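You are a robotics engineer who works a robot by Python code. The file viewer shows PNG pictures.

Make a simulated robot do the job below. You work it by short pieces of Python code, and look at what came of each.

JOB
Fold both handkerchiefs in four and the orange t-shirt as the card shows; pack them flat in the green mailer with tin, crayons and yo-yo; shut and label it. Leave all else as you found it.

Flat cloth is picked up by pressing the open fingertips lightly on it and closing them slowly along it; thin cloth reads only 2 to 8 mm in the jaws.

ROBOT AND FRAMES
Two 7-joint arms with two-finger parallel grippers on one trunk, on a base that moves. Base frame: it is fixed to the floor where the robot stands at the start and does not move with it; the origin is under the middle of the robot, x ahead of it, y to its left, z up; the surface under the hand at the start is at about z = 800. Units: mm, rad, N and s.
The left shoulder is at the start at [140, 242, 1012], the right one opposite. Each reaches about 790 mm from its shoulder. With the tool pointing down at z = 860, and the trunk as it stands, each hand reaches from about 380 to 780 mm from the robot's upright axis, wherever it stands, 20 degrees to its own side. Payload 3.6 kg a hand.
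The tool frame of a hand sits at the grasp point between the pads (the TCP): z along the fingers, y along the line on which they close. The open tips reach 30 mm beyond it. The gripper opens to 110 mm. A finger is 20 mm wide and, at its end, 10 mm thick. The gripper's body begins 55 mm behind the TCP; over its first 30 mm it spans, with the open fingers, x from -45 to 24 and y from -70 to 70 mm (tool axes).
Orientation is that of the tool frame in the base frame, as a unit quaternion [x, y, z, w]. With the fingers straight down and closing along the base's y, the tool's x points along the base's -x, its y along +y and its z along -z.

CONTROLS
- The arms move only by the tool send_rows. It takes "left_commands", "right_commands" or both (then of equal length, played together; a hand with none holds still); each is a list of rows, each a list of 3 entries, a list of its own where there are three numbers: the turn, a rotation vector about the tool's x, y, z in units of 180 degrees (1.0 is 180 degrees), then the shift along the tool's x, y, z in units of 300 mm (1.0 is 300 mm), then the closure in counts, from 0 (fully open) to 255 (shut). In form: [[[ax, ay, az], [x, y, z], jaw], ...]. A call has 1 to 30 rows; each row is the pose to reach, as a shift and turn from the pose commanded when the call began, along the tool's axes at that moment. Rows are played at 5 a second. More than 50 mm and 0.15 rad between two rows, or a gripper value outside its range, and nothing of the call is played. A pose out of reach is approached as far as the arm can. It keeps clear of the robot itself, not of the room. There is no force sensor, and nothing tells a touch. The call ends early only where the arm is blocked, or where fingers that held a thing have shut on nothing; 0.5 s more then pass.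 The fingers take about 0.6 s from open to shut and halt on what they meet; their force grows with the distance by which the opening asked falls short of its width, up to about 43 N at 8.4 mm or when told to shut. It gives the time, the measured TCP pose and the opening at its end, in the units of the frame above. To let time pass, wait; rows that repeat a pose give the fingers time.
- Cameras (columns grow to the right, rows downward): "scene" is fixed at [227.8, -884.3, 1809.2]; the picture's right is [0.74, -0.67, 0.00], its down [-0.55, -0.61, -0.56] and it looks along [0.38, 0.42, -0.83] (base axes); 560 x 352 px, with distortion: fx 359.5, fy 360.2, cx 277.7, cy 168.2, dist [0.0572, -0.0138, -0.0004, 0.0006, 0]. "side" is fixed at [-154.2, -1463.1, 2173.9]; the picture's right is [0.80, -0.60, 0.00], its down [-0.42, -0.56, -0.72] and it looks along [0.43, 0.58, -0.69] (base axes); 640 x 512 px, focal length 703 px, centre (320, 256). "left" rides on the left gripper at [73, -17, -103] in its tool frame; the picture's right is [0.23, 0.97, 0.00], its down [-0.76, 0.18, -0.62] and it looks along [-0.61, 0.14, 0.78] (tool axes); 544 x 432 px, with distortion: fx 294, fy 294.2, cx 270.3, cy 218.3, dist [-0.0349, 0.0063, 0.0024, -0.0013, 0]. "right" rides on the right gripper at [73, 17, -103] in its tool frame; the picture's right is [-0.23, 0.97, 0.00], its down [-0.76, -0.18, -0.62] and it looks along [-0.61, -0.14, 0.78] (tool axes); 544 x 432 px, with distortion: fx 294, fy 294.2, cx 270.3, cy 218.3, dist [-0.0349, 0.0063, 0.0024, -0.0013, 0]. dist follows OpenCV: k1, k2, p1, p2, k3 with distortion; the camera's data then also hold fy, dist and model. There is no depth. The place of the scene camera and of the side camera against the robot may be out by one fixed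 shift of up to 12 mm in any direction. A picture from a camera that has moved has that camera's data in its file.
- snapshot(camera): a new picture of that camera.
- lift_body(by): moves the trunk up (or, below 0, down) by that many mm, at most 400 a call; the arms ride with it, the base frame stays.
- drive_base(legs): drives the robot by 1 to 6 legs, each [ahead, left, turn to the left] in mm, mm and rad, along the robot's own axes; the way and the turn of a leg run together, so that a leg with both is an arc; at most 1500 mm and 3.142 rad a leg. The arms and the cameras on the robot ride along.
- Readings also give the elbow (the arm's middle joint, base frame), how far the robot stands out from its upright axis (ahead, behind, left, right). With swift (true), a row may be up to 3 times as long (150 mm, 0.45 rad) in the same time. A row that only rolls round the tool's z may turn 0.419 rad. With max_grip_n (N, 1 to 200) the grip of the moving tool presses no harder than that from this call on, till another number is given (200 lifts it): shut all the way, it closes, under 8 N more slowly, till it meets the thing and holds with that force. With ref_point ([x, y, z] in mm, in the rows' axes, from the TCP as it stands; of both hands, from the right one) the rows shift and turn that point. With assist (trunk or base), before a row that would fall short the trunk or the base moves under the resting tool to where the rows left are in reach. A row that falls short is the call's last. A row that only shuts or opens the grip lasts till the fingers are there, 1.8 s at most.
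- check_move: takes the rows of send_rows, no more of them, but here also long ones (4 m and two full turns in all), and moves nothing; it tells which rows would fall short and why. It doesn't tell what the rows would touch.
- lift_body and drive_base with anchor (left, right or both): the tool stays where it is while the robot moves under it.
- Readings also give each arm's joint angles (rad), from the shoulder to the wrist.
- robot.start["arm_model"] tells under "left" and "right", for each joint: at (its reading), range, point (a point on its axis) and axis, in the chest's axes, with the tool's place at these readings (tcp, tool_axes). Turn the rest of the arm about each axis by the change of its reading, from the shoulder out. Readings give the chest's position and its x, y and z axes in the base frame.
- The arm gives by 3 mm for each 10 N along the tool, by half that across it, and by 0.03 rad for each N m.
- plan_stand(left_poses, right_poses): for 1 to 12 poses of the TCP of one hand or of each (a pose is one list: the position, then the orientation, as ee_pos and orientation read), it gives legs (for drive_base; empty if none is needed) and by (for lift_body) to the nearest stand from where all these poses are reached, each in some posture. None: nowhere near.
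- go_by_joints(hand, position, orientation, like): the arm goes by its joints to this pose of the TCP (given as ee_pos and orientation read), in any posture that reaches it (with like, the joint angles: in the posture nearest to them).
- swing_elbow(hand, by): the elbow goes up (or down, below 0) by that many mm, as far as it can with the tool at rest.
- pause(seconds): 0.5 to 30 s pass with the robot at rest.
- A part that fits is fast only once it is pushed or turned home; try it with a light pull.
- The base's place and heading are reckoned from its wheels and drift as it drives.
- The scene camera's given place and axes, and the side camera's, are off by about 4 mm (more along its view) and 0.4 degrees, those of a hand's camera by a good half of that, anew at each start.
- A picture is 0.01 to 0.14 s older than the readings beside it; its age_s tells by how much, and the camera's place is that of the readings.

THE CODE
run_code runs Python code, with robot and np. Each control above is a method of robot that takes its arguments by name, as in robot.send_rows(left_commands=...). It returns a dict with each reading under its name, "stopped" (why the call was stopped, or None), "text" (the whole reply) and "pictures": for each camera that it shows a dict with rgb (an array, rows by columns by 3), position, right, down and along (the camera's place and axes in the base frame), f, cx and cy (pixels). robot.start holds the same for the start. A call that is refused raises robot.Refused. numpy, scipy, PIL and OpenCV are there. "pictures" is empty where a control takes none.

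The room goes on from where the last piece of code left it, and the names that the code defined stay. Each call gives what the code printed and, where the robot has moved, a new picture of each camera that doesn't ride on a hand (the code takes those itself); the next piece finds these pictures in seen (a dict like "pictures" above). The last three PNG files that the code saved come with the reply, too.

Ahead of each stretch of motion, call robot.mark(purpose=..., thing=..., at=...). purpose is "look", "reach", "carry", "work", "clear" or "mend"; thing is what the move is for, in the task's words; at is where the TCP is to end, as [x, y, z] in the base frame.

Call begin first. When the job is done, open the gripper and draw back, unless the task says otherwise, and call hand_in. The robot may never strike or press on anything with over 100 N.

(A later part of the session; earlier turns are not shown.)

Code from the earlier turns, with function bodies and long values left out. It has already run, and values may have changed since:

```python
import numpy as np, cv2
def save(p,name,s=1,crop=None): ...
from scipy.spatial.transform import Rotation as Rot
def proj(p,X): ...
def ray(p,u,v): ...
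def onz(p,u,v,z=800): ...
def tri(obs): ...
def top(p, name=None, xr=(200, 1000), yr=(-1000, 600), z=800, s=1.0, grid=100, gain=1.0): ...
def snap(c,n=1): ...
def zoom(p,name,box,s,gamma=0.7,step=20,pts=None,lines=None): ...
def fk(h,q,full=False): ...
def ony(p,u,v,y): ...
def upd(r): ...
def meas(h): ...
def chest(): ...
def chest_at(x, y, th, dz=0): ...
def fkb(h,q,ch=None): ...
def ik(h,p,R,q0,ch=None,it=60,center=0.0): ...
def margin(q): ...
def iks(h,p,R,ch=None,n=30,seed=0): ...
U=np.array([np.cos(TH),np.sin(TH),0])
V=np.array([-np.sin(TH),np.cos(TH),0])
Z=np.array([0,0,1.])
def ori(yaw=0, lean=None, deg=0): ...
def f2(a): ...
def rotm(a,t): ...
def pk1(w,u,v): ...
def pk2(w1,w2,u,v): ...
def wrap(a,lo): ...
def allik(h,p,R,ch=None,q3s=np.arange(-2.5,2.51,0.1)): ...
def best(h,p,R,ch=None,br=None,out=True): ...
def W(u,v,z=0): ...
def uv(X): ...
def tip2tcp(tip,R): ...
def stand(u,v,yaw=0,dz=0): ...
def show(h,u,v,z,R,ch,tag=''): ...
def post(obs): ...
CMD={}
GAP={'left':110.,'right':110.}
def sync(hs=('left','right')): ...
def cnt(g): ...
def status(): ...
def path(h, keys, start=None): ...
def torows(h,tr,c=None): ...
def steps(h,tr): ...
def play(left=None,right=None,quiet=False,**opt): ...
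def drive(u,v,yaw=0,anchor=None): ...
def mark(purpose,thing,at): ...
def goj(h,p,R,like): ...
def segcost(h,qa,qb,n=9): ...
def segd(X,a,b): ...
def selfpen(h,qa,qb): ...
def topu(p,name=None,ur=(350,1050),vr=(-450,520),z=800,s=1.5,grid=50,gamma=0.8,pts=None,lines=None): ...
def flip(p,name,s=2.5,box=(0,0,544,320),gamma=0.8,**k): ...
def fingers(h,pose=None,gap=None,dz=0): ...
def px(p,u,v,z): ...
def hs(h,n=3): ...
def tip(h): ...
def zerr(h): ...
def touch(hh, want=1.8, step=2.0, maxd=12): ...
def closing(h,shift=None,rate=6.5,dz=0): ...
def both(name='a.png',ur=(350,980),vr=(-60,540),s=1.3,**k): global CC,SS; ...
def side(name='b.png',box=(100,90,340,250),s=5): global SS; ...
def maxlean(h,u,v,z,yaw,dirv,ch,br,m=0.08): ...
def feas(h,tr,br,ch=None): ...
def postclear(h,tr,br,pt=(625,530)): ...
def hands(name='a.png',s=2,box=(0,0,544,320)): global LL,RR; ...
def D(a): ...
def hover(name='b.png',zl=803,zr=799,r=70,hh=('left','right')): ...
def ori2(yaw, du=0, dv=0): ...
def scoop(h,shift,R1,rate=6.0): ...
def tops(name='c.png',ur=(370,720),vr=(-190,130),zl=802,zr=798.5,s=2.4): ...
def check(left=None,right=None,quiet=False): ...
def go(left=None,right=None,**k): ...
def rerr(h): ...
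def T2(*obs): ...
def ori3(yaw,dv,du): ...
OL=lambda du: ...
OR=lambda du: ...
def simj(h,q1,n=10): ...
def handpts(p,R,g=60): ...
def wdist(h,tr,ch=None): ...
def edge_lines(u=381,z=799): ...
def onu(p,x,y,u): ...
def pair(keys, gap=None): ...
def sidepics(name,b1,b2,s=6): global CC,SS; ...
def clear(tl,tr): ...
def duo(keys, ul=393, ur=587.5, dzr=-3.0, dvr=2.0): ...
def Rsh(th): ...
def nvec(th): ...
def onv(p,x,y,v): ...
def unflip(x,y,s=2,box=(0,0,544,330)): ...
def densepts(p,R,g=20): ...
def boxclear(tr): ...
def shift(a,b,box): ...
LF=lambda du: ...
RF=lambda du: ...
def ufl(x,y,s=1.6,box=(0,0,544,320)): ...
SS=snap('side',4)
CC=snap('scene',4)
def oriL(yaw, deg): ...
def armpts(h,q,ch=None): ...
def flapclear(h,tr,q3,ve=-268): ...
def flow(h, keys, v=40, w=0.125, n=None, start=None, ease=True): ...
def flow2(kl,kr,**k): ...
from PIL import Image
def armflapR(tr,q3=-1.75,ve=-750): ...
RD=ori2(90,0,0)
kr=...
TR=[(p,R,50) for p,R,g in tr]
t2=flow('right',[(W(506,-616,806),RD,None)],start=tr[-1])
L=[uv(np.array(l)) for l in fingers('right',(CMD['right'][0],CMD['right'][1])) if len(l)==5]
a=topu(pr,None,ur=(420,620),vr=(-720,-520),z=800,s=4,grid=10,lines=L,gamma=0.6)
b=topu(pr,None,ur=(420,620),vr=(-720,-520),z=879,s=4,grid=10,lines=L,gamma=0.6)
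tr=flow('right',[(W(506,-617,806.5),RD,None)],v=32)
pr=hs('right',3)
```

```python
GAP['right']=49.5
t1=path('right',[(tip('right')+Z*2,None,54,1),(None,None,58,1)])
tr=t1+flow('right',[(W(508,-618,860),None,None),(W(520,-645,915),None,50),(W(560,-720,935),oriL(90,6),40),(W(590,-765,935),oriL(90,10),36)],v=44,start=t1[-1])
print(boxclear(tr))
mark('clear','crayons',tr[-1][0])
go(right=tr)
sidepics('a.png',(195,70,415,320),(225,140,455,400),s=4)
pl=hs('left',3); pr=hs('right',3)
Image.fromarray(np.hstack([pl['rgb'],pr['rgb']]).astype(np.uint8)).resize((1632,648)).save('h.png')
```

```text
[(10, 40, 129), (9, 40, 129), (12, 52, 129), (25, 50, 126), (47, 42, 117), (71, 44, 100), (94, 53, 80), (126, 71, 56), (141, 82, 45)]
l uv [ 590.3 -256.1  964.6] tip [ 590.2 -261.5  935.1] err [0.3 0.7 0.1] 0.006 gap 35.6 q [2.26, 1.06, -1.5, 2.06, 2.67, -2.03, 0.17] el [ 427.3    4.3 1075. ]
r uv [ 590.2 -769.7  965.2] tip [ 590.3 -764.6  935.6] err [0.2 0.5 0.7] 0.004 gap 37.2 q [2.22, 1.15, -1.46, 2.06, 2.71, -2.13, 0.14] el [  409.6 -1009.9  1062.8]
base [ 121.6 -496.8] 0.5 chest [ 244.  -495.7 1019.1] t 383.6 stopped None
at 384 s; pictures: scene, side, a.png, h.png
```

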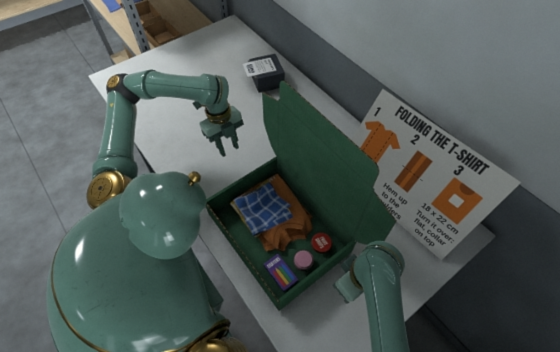

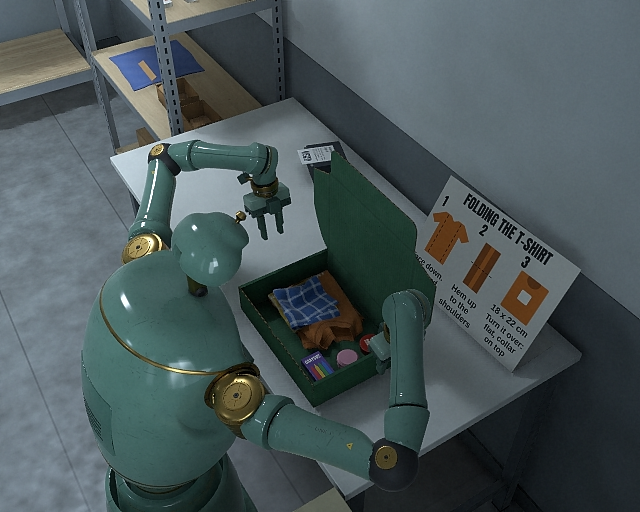

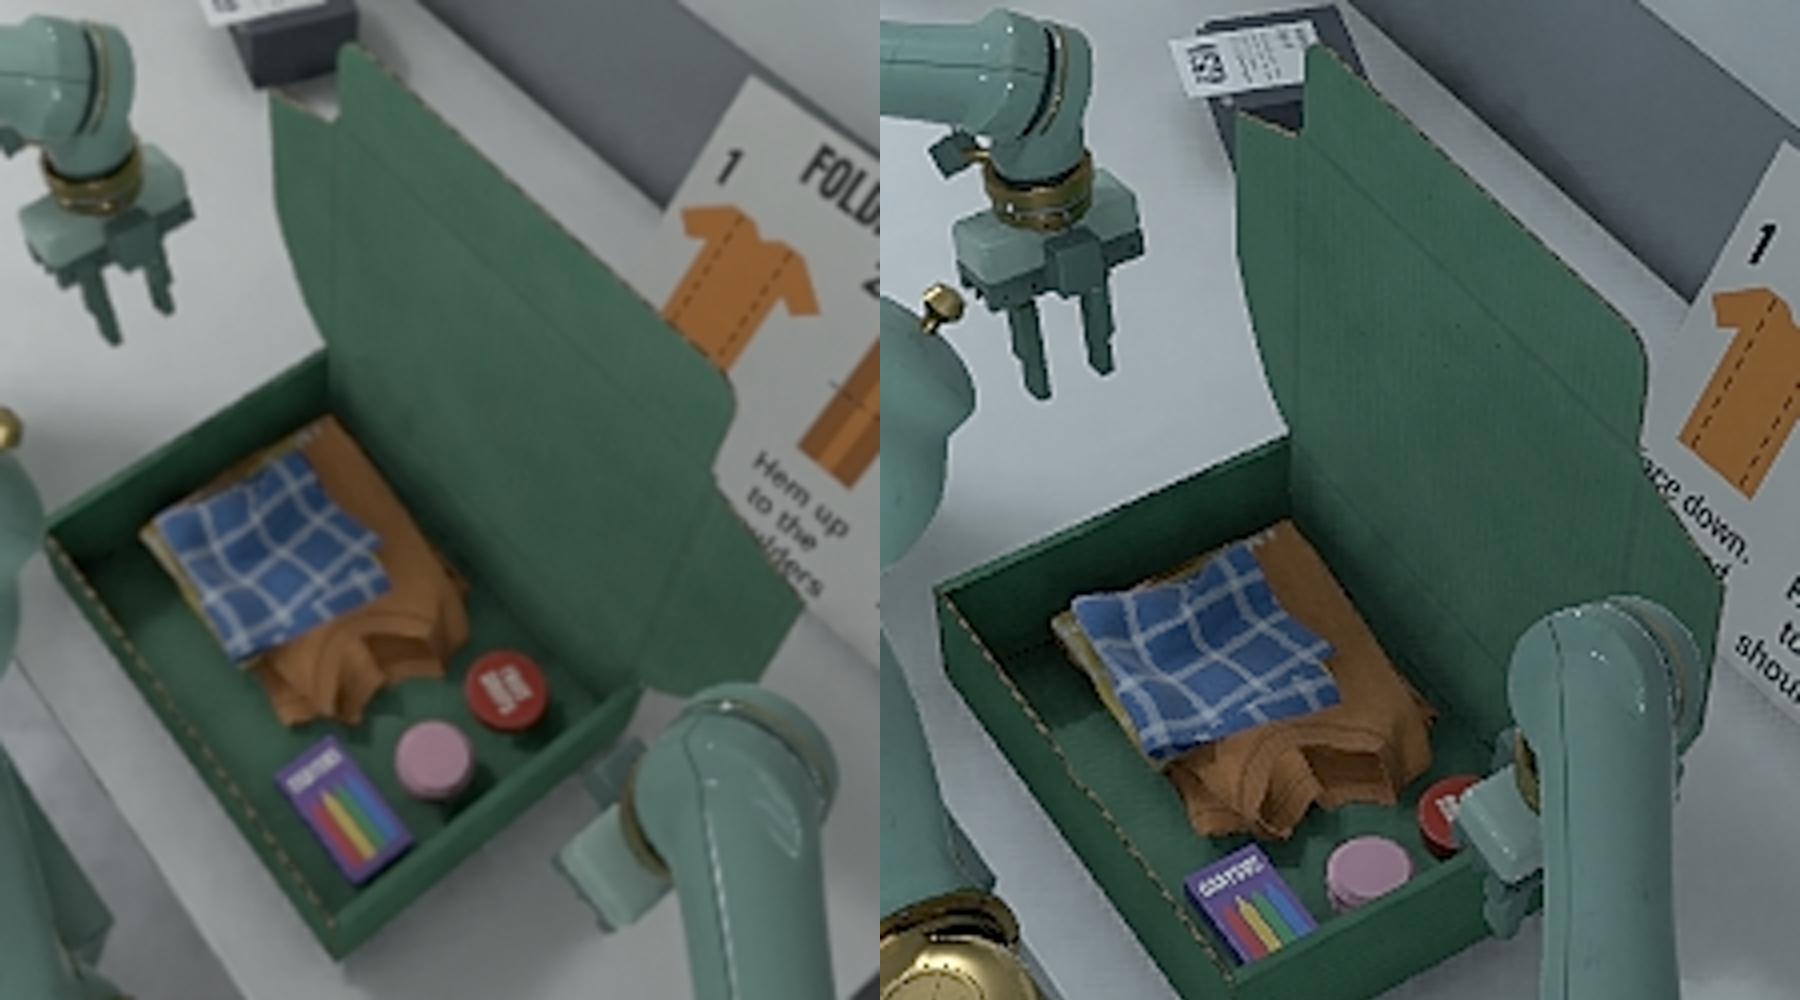

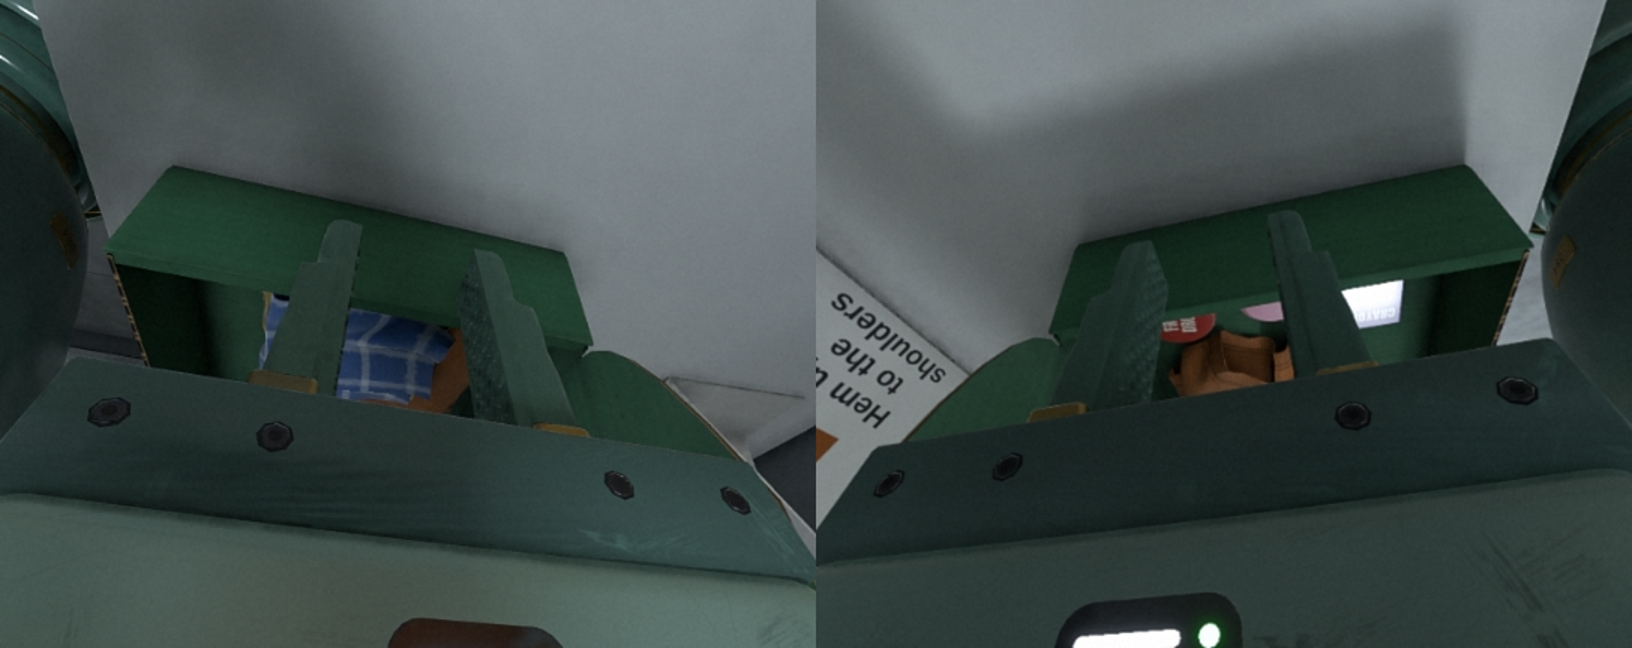

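```python
def plane(p,O,A,B,ar,br,s=2,grid=20,gamma=0.6,lines=None):
    # view of plane O+a*A+b*B ; a to the right (ar[0]->ar[1]), b up
    na=int(abs(ar[1]-ar[0])*s); nb=int(abs(br[1]-br[0])*s)
    a=np.linspace(ar[0],ar[1],na); b=np.linspace(br[1],br[0],nb)
    X=O+a[None,:,None]*A+b[:,None,None]*B
    m=proj(p,X).astype(np.float32); d=(X-p['position']); ok=(d@p['along'])>0.45*np.linalg.norm(d,axis=-1); m[~ok]=-10
    im=cv2.remap(p['rgb'].astype(np.uint8),m[...,0],m[...,1],cv2.INTER_CUBIC)
    im=(255*(im/255.)**gamma).astype(np.uint8); ov=im.copy()
    fa=lambda x:int(round((x-ar[0])/(ar[1]-ar[0])*(na-1))); fb=lambda y:int(round((br[1]-y)/(br[1]-br[0])*(nb-1)))
    A0=range(int(np.ceil(min(ar)/grid))*grid,int(max(ar)),grid); B0=range(int(np.ceil(min(br)/grid))*grid,int(max(br)),grid)
    for x in A0: cv2.line(ov,(fa(x),0),(fa(x),nb),(0,255,255),1)
    for y in B0: cv2.line(ov,(0,fb(y)),(na,fb(y)),(0,255,255),1)
    im=cv2.addWeighted(im,0.82,ov,0.18,0)
    for i,x in enumerate(A0):
        if grid*s>=38 or i%2==0: cv2.putText(im,str(x),(fa(x)+1,12),0,0.38,(255,255,0),1)
    for y in B0: cv2.putText(im,str(y),(1,fb(y)-2),0,0.38,(255,255,0),1)
    return im
S1=SS; C1=CC
a=plane(C1,W(700,0,0),V,Z,(-230,-790),(800,1250),s=1.6); b=plane(S1,W(700,0,0),V,Z,(-230,-790),(800,1250),s=1.6)
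Image.fromarray(np.hstack([a,b])).save('a.png')
a=plane(pl,W(705,0,0),V,Z,(-230,-430),(790,1000),s=4,grid=10); b=plane(pr,W(703,0,0),V,Z,(-600,-800),(790,1000),s=4,grid=10)
Image.fromarray(np.hstack([a,b])).save('b.png')
```

```text
at 384 s; pictures: a.png, b.png
```

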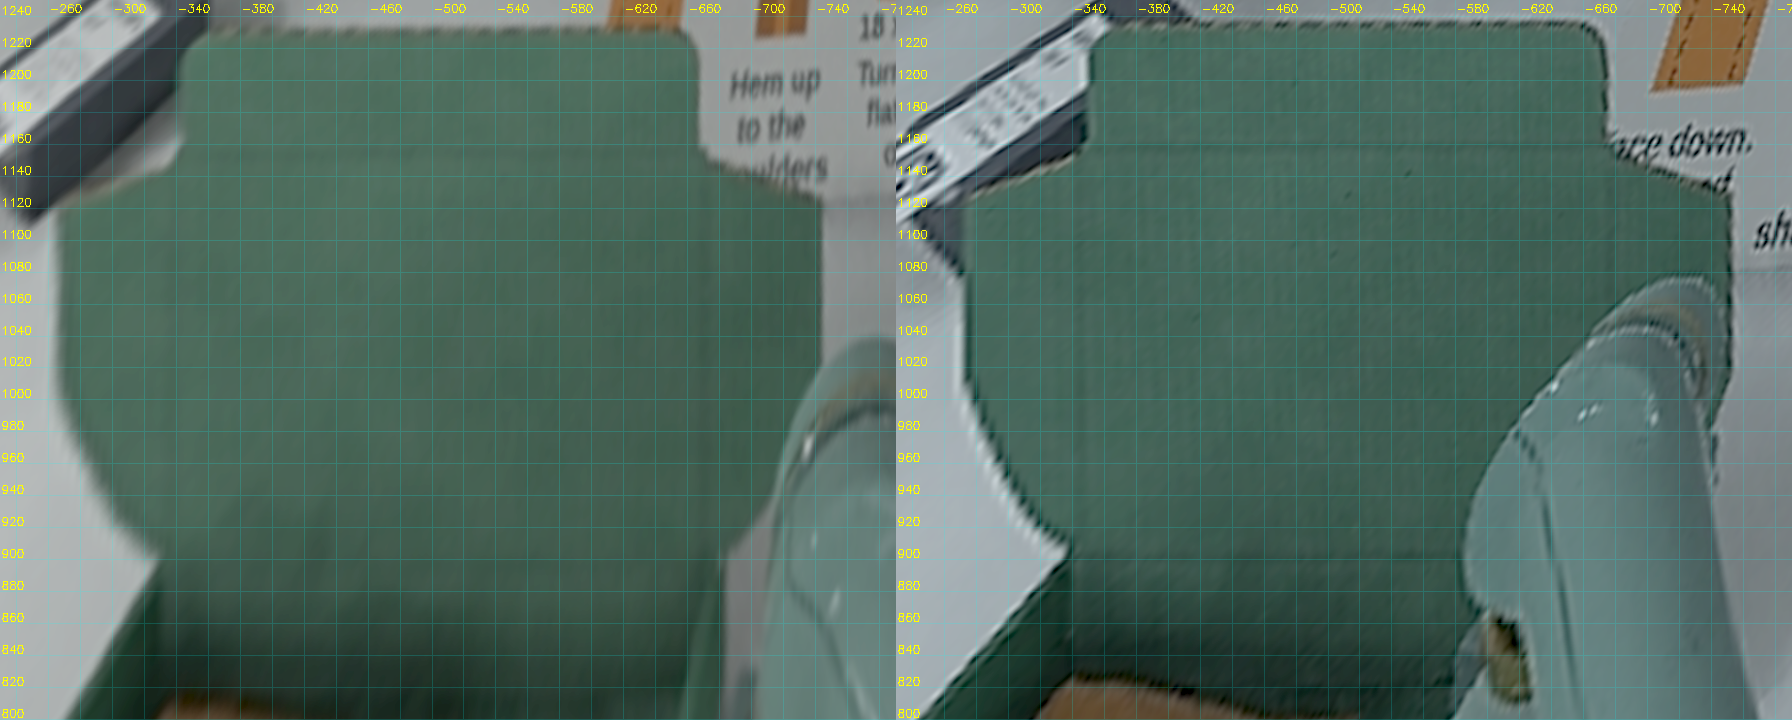

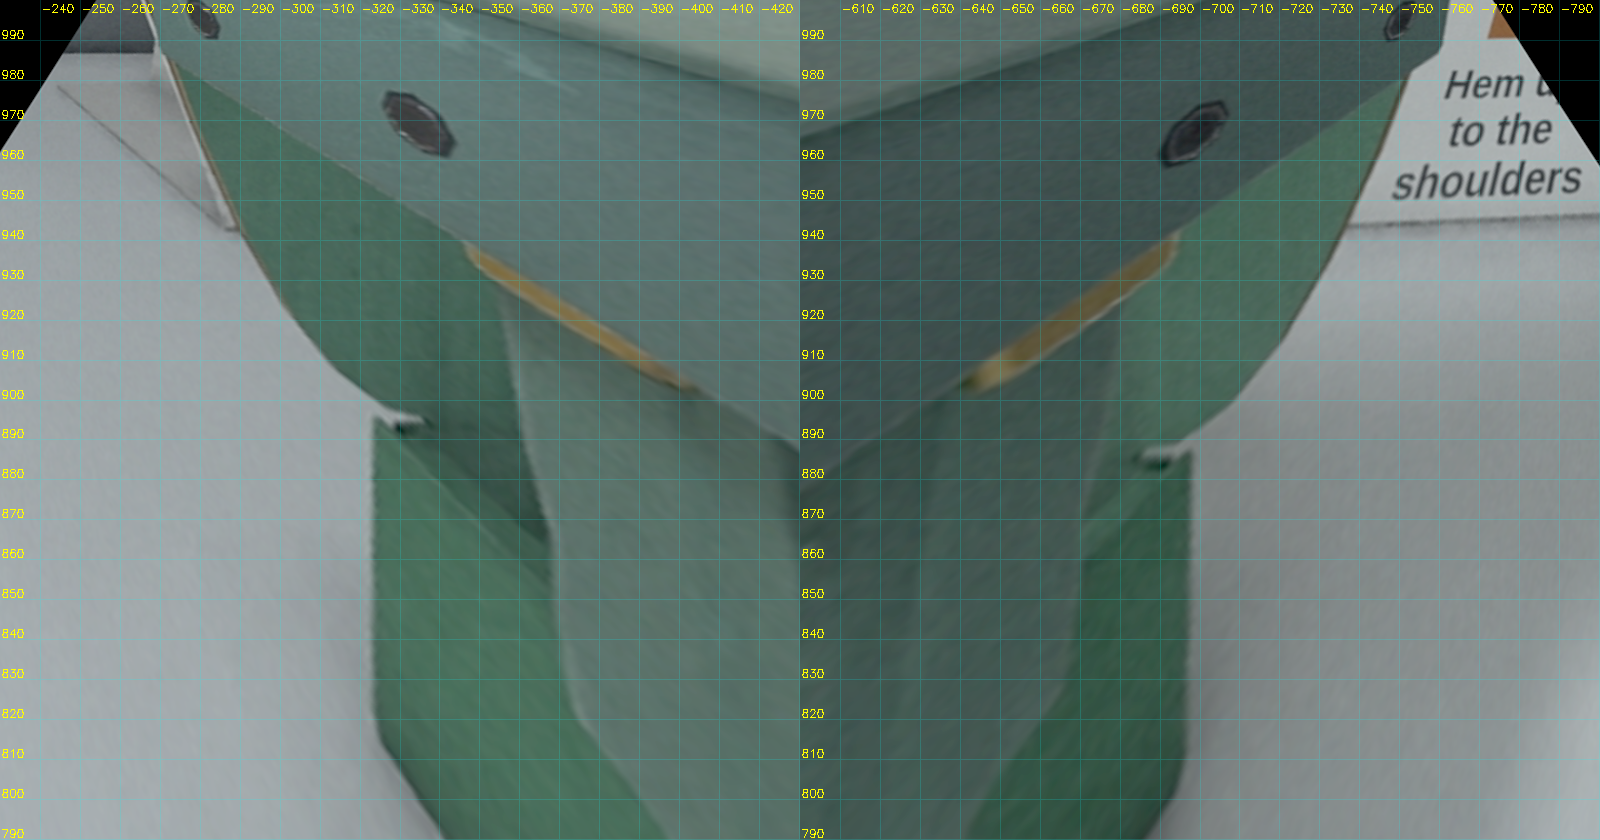

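```python
a=zoom(pl,None,(55,95,175,195),7,step=10,gamma=0.6); b=zoom(pl,None,(340,150,460,250),7,step=10,gamma=0.6)
c=zoom(pr,None,(390,95,510,195),7,step=10,gamma=0.6); d=zoom(pr,None,(110,145,230,245),7,step=10,gamma=0.6)
Image.fromarray(np.vstack([np.hstack([a,b]),np.hstack([c,d])])).save('a.png')
```

```text
at 384 s; pictures: a.png
```

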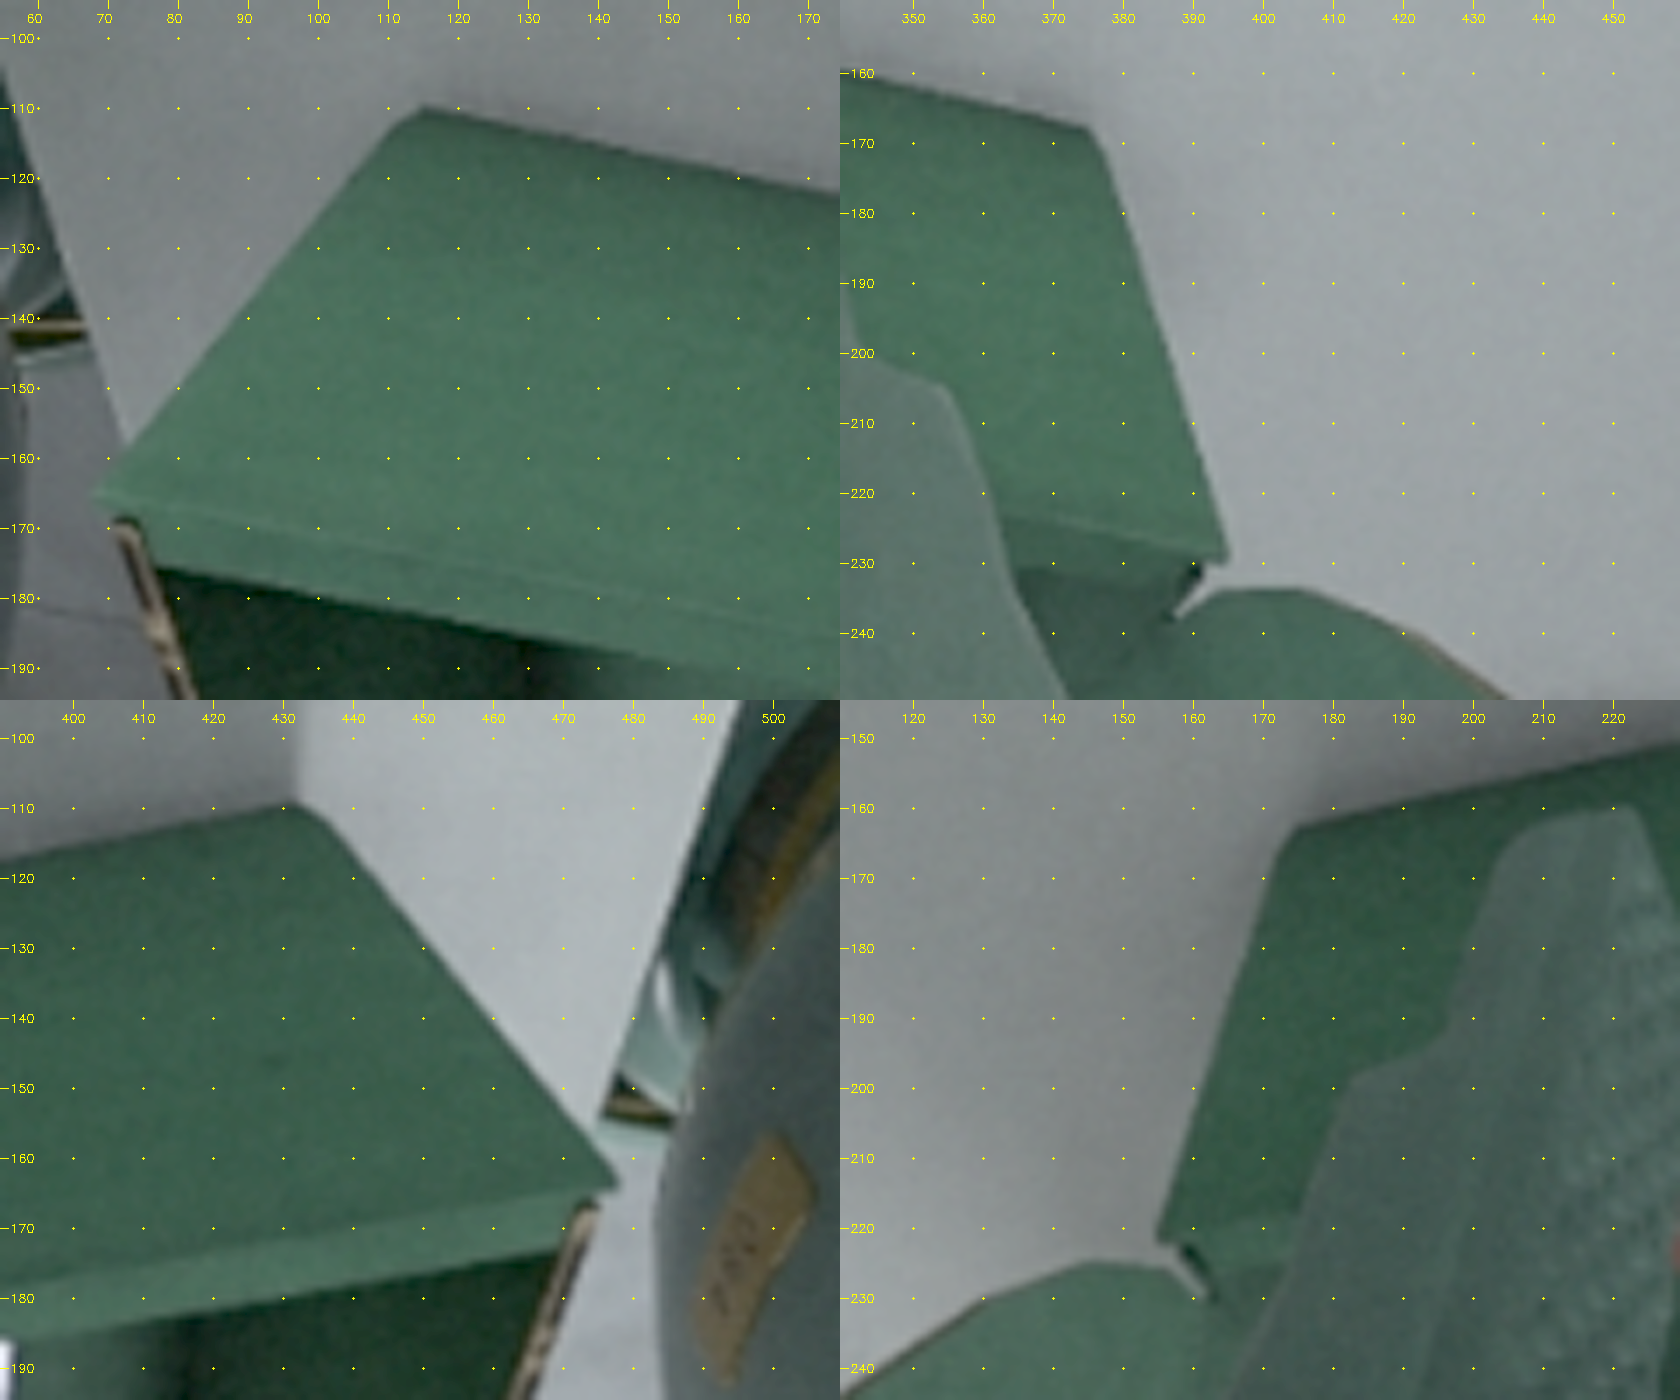

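```python
from scipy.optimize import least_squares
def fitside(p,px,zt,v0):
    def res(x):
        u0,v0_,u1,v1,H=x
        P=[W(u0,v0_,zt+1),W(u1,v1,zt+1),W(u0,v0_,zt+H),W(u1,v1,zt+H)]
        return (proj(p,np.array(P))-np.array(px)).ravel()
    r=least_squares(res,[445,v0,708,v0,83]); return r.x.round(1),r.fun.round(1)
print(fitside(pl,[(113,109.5),(376,168),(67.5,165),(395.3,230)],800.5,-335))
print(fitside(pr,[(433,109),(174,163),(478.3,164),(154.5,222)],796,-693))
for p,pts in ((pl,[(387,238),(77,175.5)]),(pr,[(163,230.5),(470,173)])):
    for z in (880,884,888): print(z,[uv(onz(p,*q,z)).round(1).tolist() if False else np.round(onz(p,*q,z),1).tolist() for q in pts])
```

```text
(array([ 447. , -332.4,  713.9, -334.2,   85.1]), array([-0.1, -0.5,  0.1,  0.3,  0. ,  0.4, -0.1, -0.4]))
(array([ 440.5, -688.1,  707.3, -691.3,   85.7]), array([-0. ,  0.1, -0.9, -0.4,  0. , -0.1,  0.8,  0.3]))
880 [[684.5, -414.1, 880.0], [415.6, -384.9, 880.0]]
884 [[681.4, -409.5, 884.0], [418.9, -380.9, 884.0]]
888 [[678.4, -404.8, 888.0], [422.1, -377.0, 888.0]]
880 [[645.9, -736.6, 880.0], [382.4, -714.1, 880.0]]
884 [[642.4, -740.5, 884.0], [385.0, -718.5, 884.0]]
888 [[638.9, -744.4, 888.0], [387.6, -722.9, 888.0]]
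at 384 s; pictures: none, as the robot has not moved
```

```python
print([ (j['range']) for j in robot.start['arm_model']['left']['joints']] if 'joints' in robot.start['arm_model']['left'] else robot.start['arm_model']['left'])
print(onu(pl,387,238,711),onu(pr,163,230.5,704.5))
```

```text
{'at': [2.52392, 0.50143, -1.68983, 1.67674, 2.82953, -2.08933, 1.89089], 'range': [[-1.15192, 2.96706], [-0.40143, 2.56563], [-2.56563, 2.56563], [0.03491, 2.51327], [-2.86234, 2.86234], [-2.86234, 2.86234], [-3.00197, 3.00197]], 'point': [[19.2, 173.8, 0.1], [19.2, 241.8, 0.1], [66.7, 286.8, 67.0], [188.4, 366.4, 232.6], [233.4, 293.2, 276.7], [295.6, 113.6, 324.3], [314.2, 113.6, 272.6]], 'axis': [[0.0, -1.0, 0.0001], [-0.8157, 0.0001, 0.5785], [-0.5073, -0.4807, -0.7152], [0.7769, 0.1041, -0.621], [-0.3172, 0.9167, -0.2432], [-0.9435, 0.2701, 0.192], [-0.3386, -0.0001, 0.9409]], 'slides': [False, False, False, False, False, False, False], 'tcp': [359.9, 113.6, 145.6], 'tool_axes': [[-0.9409, -0.0027, -0.3386], [-0.0026, 1.0, -0.0009], [0.3386, 0.0001, -0.9409]]}
[ 711.  -344.1  888.1] [ 704.5 -681.7  884. ]
at 384 s; pictures: none, as the robot has not moved
```

```python
LID={'left':dict(u=711.,z=886.,vc=-350.,sg=1),'right':dict(u=704.5,z=882.,vc=-676.,sg=-1)}; LL_=257.
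def lidax(th):
    t=np.radians(th); return -np.cos(t)*U+np.sin(t)*Z, -np.sin(t)*U-np.cos(t)*Z
def mkR(z,x):
    z=z/np.linalg.norm(z); x=x-z*(x@z); x/=np.linalg.norm(x); return Rot.from_matrix(np.c_[x,np.cross(z,x),z])
def dust(h,th,a,s=207,d=52,dl=20,back=0):
    M=LID[h]; es,n=lidax(th); ed=M['sg']*V*np.cos(np.radians(a))+n*np.sin(np.radians(a)); c,sn=np.cos(np.radians(dl)),np.sin(np.radians(dl))
    z=-(es*c+ed*sn); return W(M['u'],M['vc'],M['z'])+s*es+d*ed-z*back, mkR(z,ed)
def tuck(h,th,ph,v,d=40,dl=15,back=0):
    M=LID[h]; es,n=lidax(th); et=es*np.cos(np.radians(ph))+n*np.sin(np.radians(ph)); c,sn=np.cos(np.radians(dl)),np.sin(np.radians(dl))
    z=-(et*c+M['sg']*V*sn); return W(M['u'],v,M['z'])+LL_*es+d*et-z*back, mkR(z,M['sg']*V)
def rep(h,P,R,ch,tag=''):
    o=best(h,tip2tcp(P,R),R,ch,-1)
    print(h[0],tag,uv(P).round().tolist(),'none' if o is None else '%s el%s m%.2f'%(f2(o[0]),np.round(uv(o[1])).tolist(),margin(o[0])))
for bu,dz in ((121.6,200),(60,200),(60,260)):
    ch=stand(bu,-505,0,dz); print('---',bu,dz,uv(ch[0]))
    rep('left',*dust('left',90,0,back=50),ch,'pre')
    for a in (0,60,120): rep('left',*dust('left',90,a),ch,'dust%d'%a)
    for h,v in (('left',-470),):
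        rep(h,*tuck(h,90,0,v,back=55),ch,'pre')
        for ph in (0,60,90,120,135): rep(h,*tuck(h,90,ph,v),ch,'tuck%d'%ph)
    for P,du in (((660,-480,1110),0),((500,-480,1000),-10),((490,-480,925),-20),((500,-480,886),0)): rep('left',W(*P),ori3(-90,10,du),ch,'low')
```

```text
--- 121.6 200 [ 244.1 -504.9 1219.1]
l pre [711.0, -281.0, 1140.0] [1.96, 0.83, -1.2, 1.54, 2.6, -2.15, -0.03] el[494.0, -52.0, 1233.0] m0.26
l dust0 [711.0, -298.0, 1093.0] [1.78, 0.81, -1.1, 1.61, 2.45, -2.1, -0.02] el[498.0, -57.0, 1195.0] m0.41
l dust60 [666.0, -324.0, 1093.0] [2.52, 0.88, -2.0, 2.1, 2.1, -1.36, 1.04] el[451.0, -40.0, 1328.0] m0.41
l dust120 [666.0, -376.0, 1093.0] [2.45, 0.49, -1.9, 1.97, 2.2, -1.76, 2.49] el[516.0, -142.0, 1352.0] m0.52
l pre [711.0, -456.0, 1236.0] [2.19, 0.29, -1.2, 1.23, 2.7, -2.35, 0.38] el[556.0, -201.0, 1306.0] m0.16
l tuck0 [711.0, -470.0, 1183.0] [2.01, 0.28, -1.1, 1.34, 2.54, -2.33, 0.43] el[568.0, -204.0, 1256.0] m0.32
l tuck60 [676.0, -470.0, 1163.0] [2.82, 0.34, -2.2, 2.37, 1.12, -1.2, 1.02] el[462.0, -182.0, 1441.0] m0.14
l tuck90 [671.0, -470.0, 1143.0] [2.68, -0.1, -2.5, 2.46, 0.99, -2.13, 1.95] el[501.0, -312.0, 1411.0] m0.05
l tuck120 [676.0, -470.0, 1123.0] [1.8, 0.38, -2.2, 2.15, -0.07, -2.34, 1.12] el[558.0, -171.0, 1161.0] m0.36
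l tuck135 [683.0, -470.0, 1115.0] [1.45, 0.48, -1.9, 1.9, -0.79, -1.91, 0.82] el[518.0, -145.0, 1074.0] m0.61
l low [660.0, -480.0, 1110.0] [1.98, 0.36, -1.3, 1.65, 2.42, -2.08, 0.47] el[564.0, -182.0, 1242.0] m0.45
l low [500.0, -480.0, 1000.0] [2.85, 0.02, -2.3, 2.42, 1.72, -0.51, 0.71] el[463.0, -280.0, 1453.0] m0.09
l low [490.0, -480.0, 925.0] [2.7, -0.32, -2.4, 2.48, 0.89, -0.76, 1.76] el[483.0, -379.0, 1403.0] m0.03
l low [500.0, -480.0, 886.0] [2.14, 0.24, -2.2, 2.23, 1.55, -0.96, 0.72] el[568.0, -213.0, 1266.0] m0.28
--- 60 200 [ 182.5 -504.9 1219.1]
l pre [711.0, -281.0, 1140.0] [1.87, 0.61, -1.0, 1.19, 2.53, -2.39, -0.04] el[472.0, -105.0, 1218.0] m0.33
l dust0 [711.0, -298.0, 1093.0] [1.72, 0.58, -0.9, 1.27, 2.39, -2.34, -0.05] el[473.0, -111.0, 1178.0] m0.48
l dust60 [666.0, -324.0, 1093.0] [2.23, 0.82, -1.7, 1.84, 2.09, -1.55, 0.97] el[426.0, -56.0, 1281.0] m0.67
l dust120 [666.0, -376.0, 1093.0] [2.3, 0.45, -1.8, 1.72, 2.16, -1.86, 2.35] el[475.0, -153.0, 1318.0] m0.65
l pre [711.0, -456.0, 1236.0] [2.14, 0.08, -1.0, 0.77, 2.56, -2.58, 0.27] el[503.0, -264.0, 1299.0] m0.28
l tuck0 [711.0, -470.0, 1183.0] [2.01, 0.11, -1.0, 0.94, 2.42, -2.44, 0.23] el[511.0, -254.0, 1259.0] m0.42
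l tuck60 [676.0, -470.0, 1163.0] [2.61, 0.43, -2.1, 2.17, 1.1, -1.18, 0.74] el[437.0, -155.0, 1389.0] m0.34
l tuck90 [671.0, -470.0, 1143.0] [2.38, 0.29, -2.3, 2.27, 0.6, -1.89, 1.33] el[483.0, -196.0, 1333.0] m0.24
l tuck120 [676.0, -470.0, 1123.0] [1.69, 0.46, -2.0, 1.97, -0.35, -1.91, 0.92] el[484.0, -150.0, 1137.0] m0.55
l tuck135 [683.0, -470.0, 1115.0] [1.37, 0.46, -1.7, 1.7, -0.95, -1.64, 0.85] el[450.0, -152.0, 1058.0] m0.81
l low [660.0, -480.0, 1110.0] [1.86, 0.22, -1.1, 1.35, 2.36, -2.35, 0.42] el[512.0, -222.0, 1210.0] m0.50
l low [500.0, -480.0, 1000.0] [2.58, 0.24, -2.2, 2.23, 1.86, -0.85, 0.49] el[455.0, -213.0, 1390.0] m0.28
l low [490.0, -480.0, 925.0] [2.38, 0.1, -2.3, 2.33, 1.23, -1.01, 1.12] el[489.0, -254.0, 1336.0] m0.18
l low [500.0, -480.0, 886.0] [1.96, 0.37, -2.0, 2.04, 1.72, -1.19, 0.45] el[502.0, -175.0, 1215.0] m0.48
--- 60 260 [ 182.5 -504.9 1279.1]
l pre [711.0, -281.0, 1140.0] [1.69, 0.62, -0.9, 1.27, 2.37, -2.31, -0.11] el[467.0, -101.0, 1232.0] m0.49
l dust0 [711.0, -298.0, 1093.0] [1.59, 0.6, -0.9, 1.31, 2.23, -2.18, -0.18] el[464.0, -106.0, 1205.0] m0.63
l dust60 [666.0, -324.0, 1093.0] [2.23, 0.81, -1.9, 1.88, 1.94, -1.32, 0.93] el[428.0, -57.0, 1338.0] m0.63
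l dust120 [666.0, -376.0, 1093.0] [2.24, 0.44, -1.9, 1.76, 2.01, -1.71, 2.35] el[483.0, -156.0, 1358.0] m0.65
l pre [711.0, -456.0, 1236.0] [1.99, 0.16, -1.0, 0.99, 2.43, -2.44, 0.23] el[511.0, -240.0, 1312.0] m0.42
l tuck0 [711.0, -470.0, 1183.0] [1.91, 0.19, -1.1, 1.08, 2.31, -2.23, 0.12] el[513.0, -232.0, 1286.0] m0.56
l tuck60 [676.0, -470.0, 1163.0] [2.5, 0.38, -2.2, 2.19, 0.91, -1.23, 0.93] el[460.0, -171.0, 1425.0] m0.32
l tuck90 [671.0, -470.0, 1143.0] [2.05, 0.38, -2.2, 2.2, 0.39, -1.94, 1.17] el[500.0, -172.0, 1297.0] m0.31
l tuck120 [676.0, -470.0, 1123.0] [1.38, 0.48, -1.8, 1.82, -0.69, -1.69, 0.82] el[448.0, -146.0, 1119.0] m0.70
l tuck135 [683.0, -470.0, 1115.0] [1.18, 0.4, -1.6, 1.51, -1.16, -1.6, 0.95] el[424.0, -168.0, 1073.0] m0.81
l low [660.0, -480.0, 1110.0] [1.78, 0.26, -1.2, 1.41, 2.21, -2.14, 0.28] el[509.0, -209.0, 1244.0] m0.66
l low [500.0, -480.0, 1000.0] [2.34, 0.25, -2.2, 2.21, 1.6, -0.95, 0.66] el[489.0, -211.0, 1386.0] m0.30
l low [490.0, -480.0, 925.0] [1.99, 0.24, -2.2, 2.24, 1.15, -1.3, 1.05] el[511.0, -214.0, 1280.0] m0.27
l low [500.0, -480.0, 886.0] [1.69, 0.4, -1.9, 1.94, 1.56, -1.29, 0.43] el[490.0, -168.0, 1197.0] m0.57
at 384 s; pictures: none, as the robot has not moved
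```

```python
mark('reach','mailer',dust('left',90,0,back=50)[0])
drive(60,-497.3,0.5)
r=upd(robot.lift_body(by=250)); sync(); status()
pl=hs('left',3); pr=hs('right',3)
Image.fromarray(np.hstack([pl['rgb'],pr['rgb']]).astype(np.uint8)).resize((1632,648)).save('h.png')
sidepics('a.png',(195,30,435,320),(225,90,485,400),s=3.5)
```

```text
l uv [ 527.9 -256.5  965.3] tip [ 527.8 -261.8  935.8] err [0. 0. 0.] 0.0 gap 35.6 q [2.26, 1.06, -1.5, 2.06, 2.67, -2.03, 0.18] el [ 366.     3.7 1075.1]
r uv [ 527.5 -770.4  965.5] tip [ 527.6 -765.2  935.9] err [0. 0. 0.] 0.0 gap 37.2 q [2.22, 1.16, -1.46, 2.05, 2.71, -2.13, 0.14] el [  347.4 -1010.5  1062.1]
base [  60.7 -494.2] 0.2 chest [ 181.5 -496.  1019.4] t 384.8 stopped None
l uv [ 528.8 -256.2 1213.5] tip [ 528.9 -261.5 1184. ] err [0. 0. 0.] 0.0 gap 35.6 q [1.91, 0.88, -1.49, 1.7, 2.59, -2.08, 0.01] el [ 323.  -32. 1325.]
r uv [ 528.2 -769.9 1214. ] tip [ 528.2 -764.8 1184.4] err [0. 0. 0.] 0.0 gap 37.2 q [1.88, 0.96, -1.45, 1.7, 2.61, -2.15, -0.02] el [ 311.3 -975.5 1316.9]
base [  60.7 -494.2] 0.2 chest [  92.4 -496.2 1268.5] t 388.4 stopped None
at 388 s; pictures: scene, side, h.png, a.png
```

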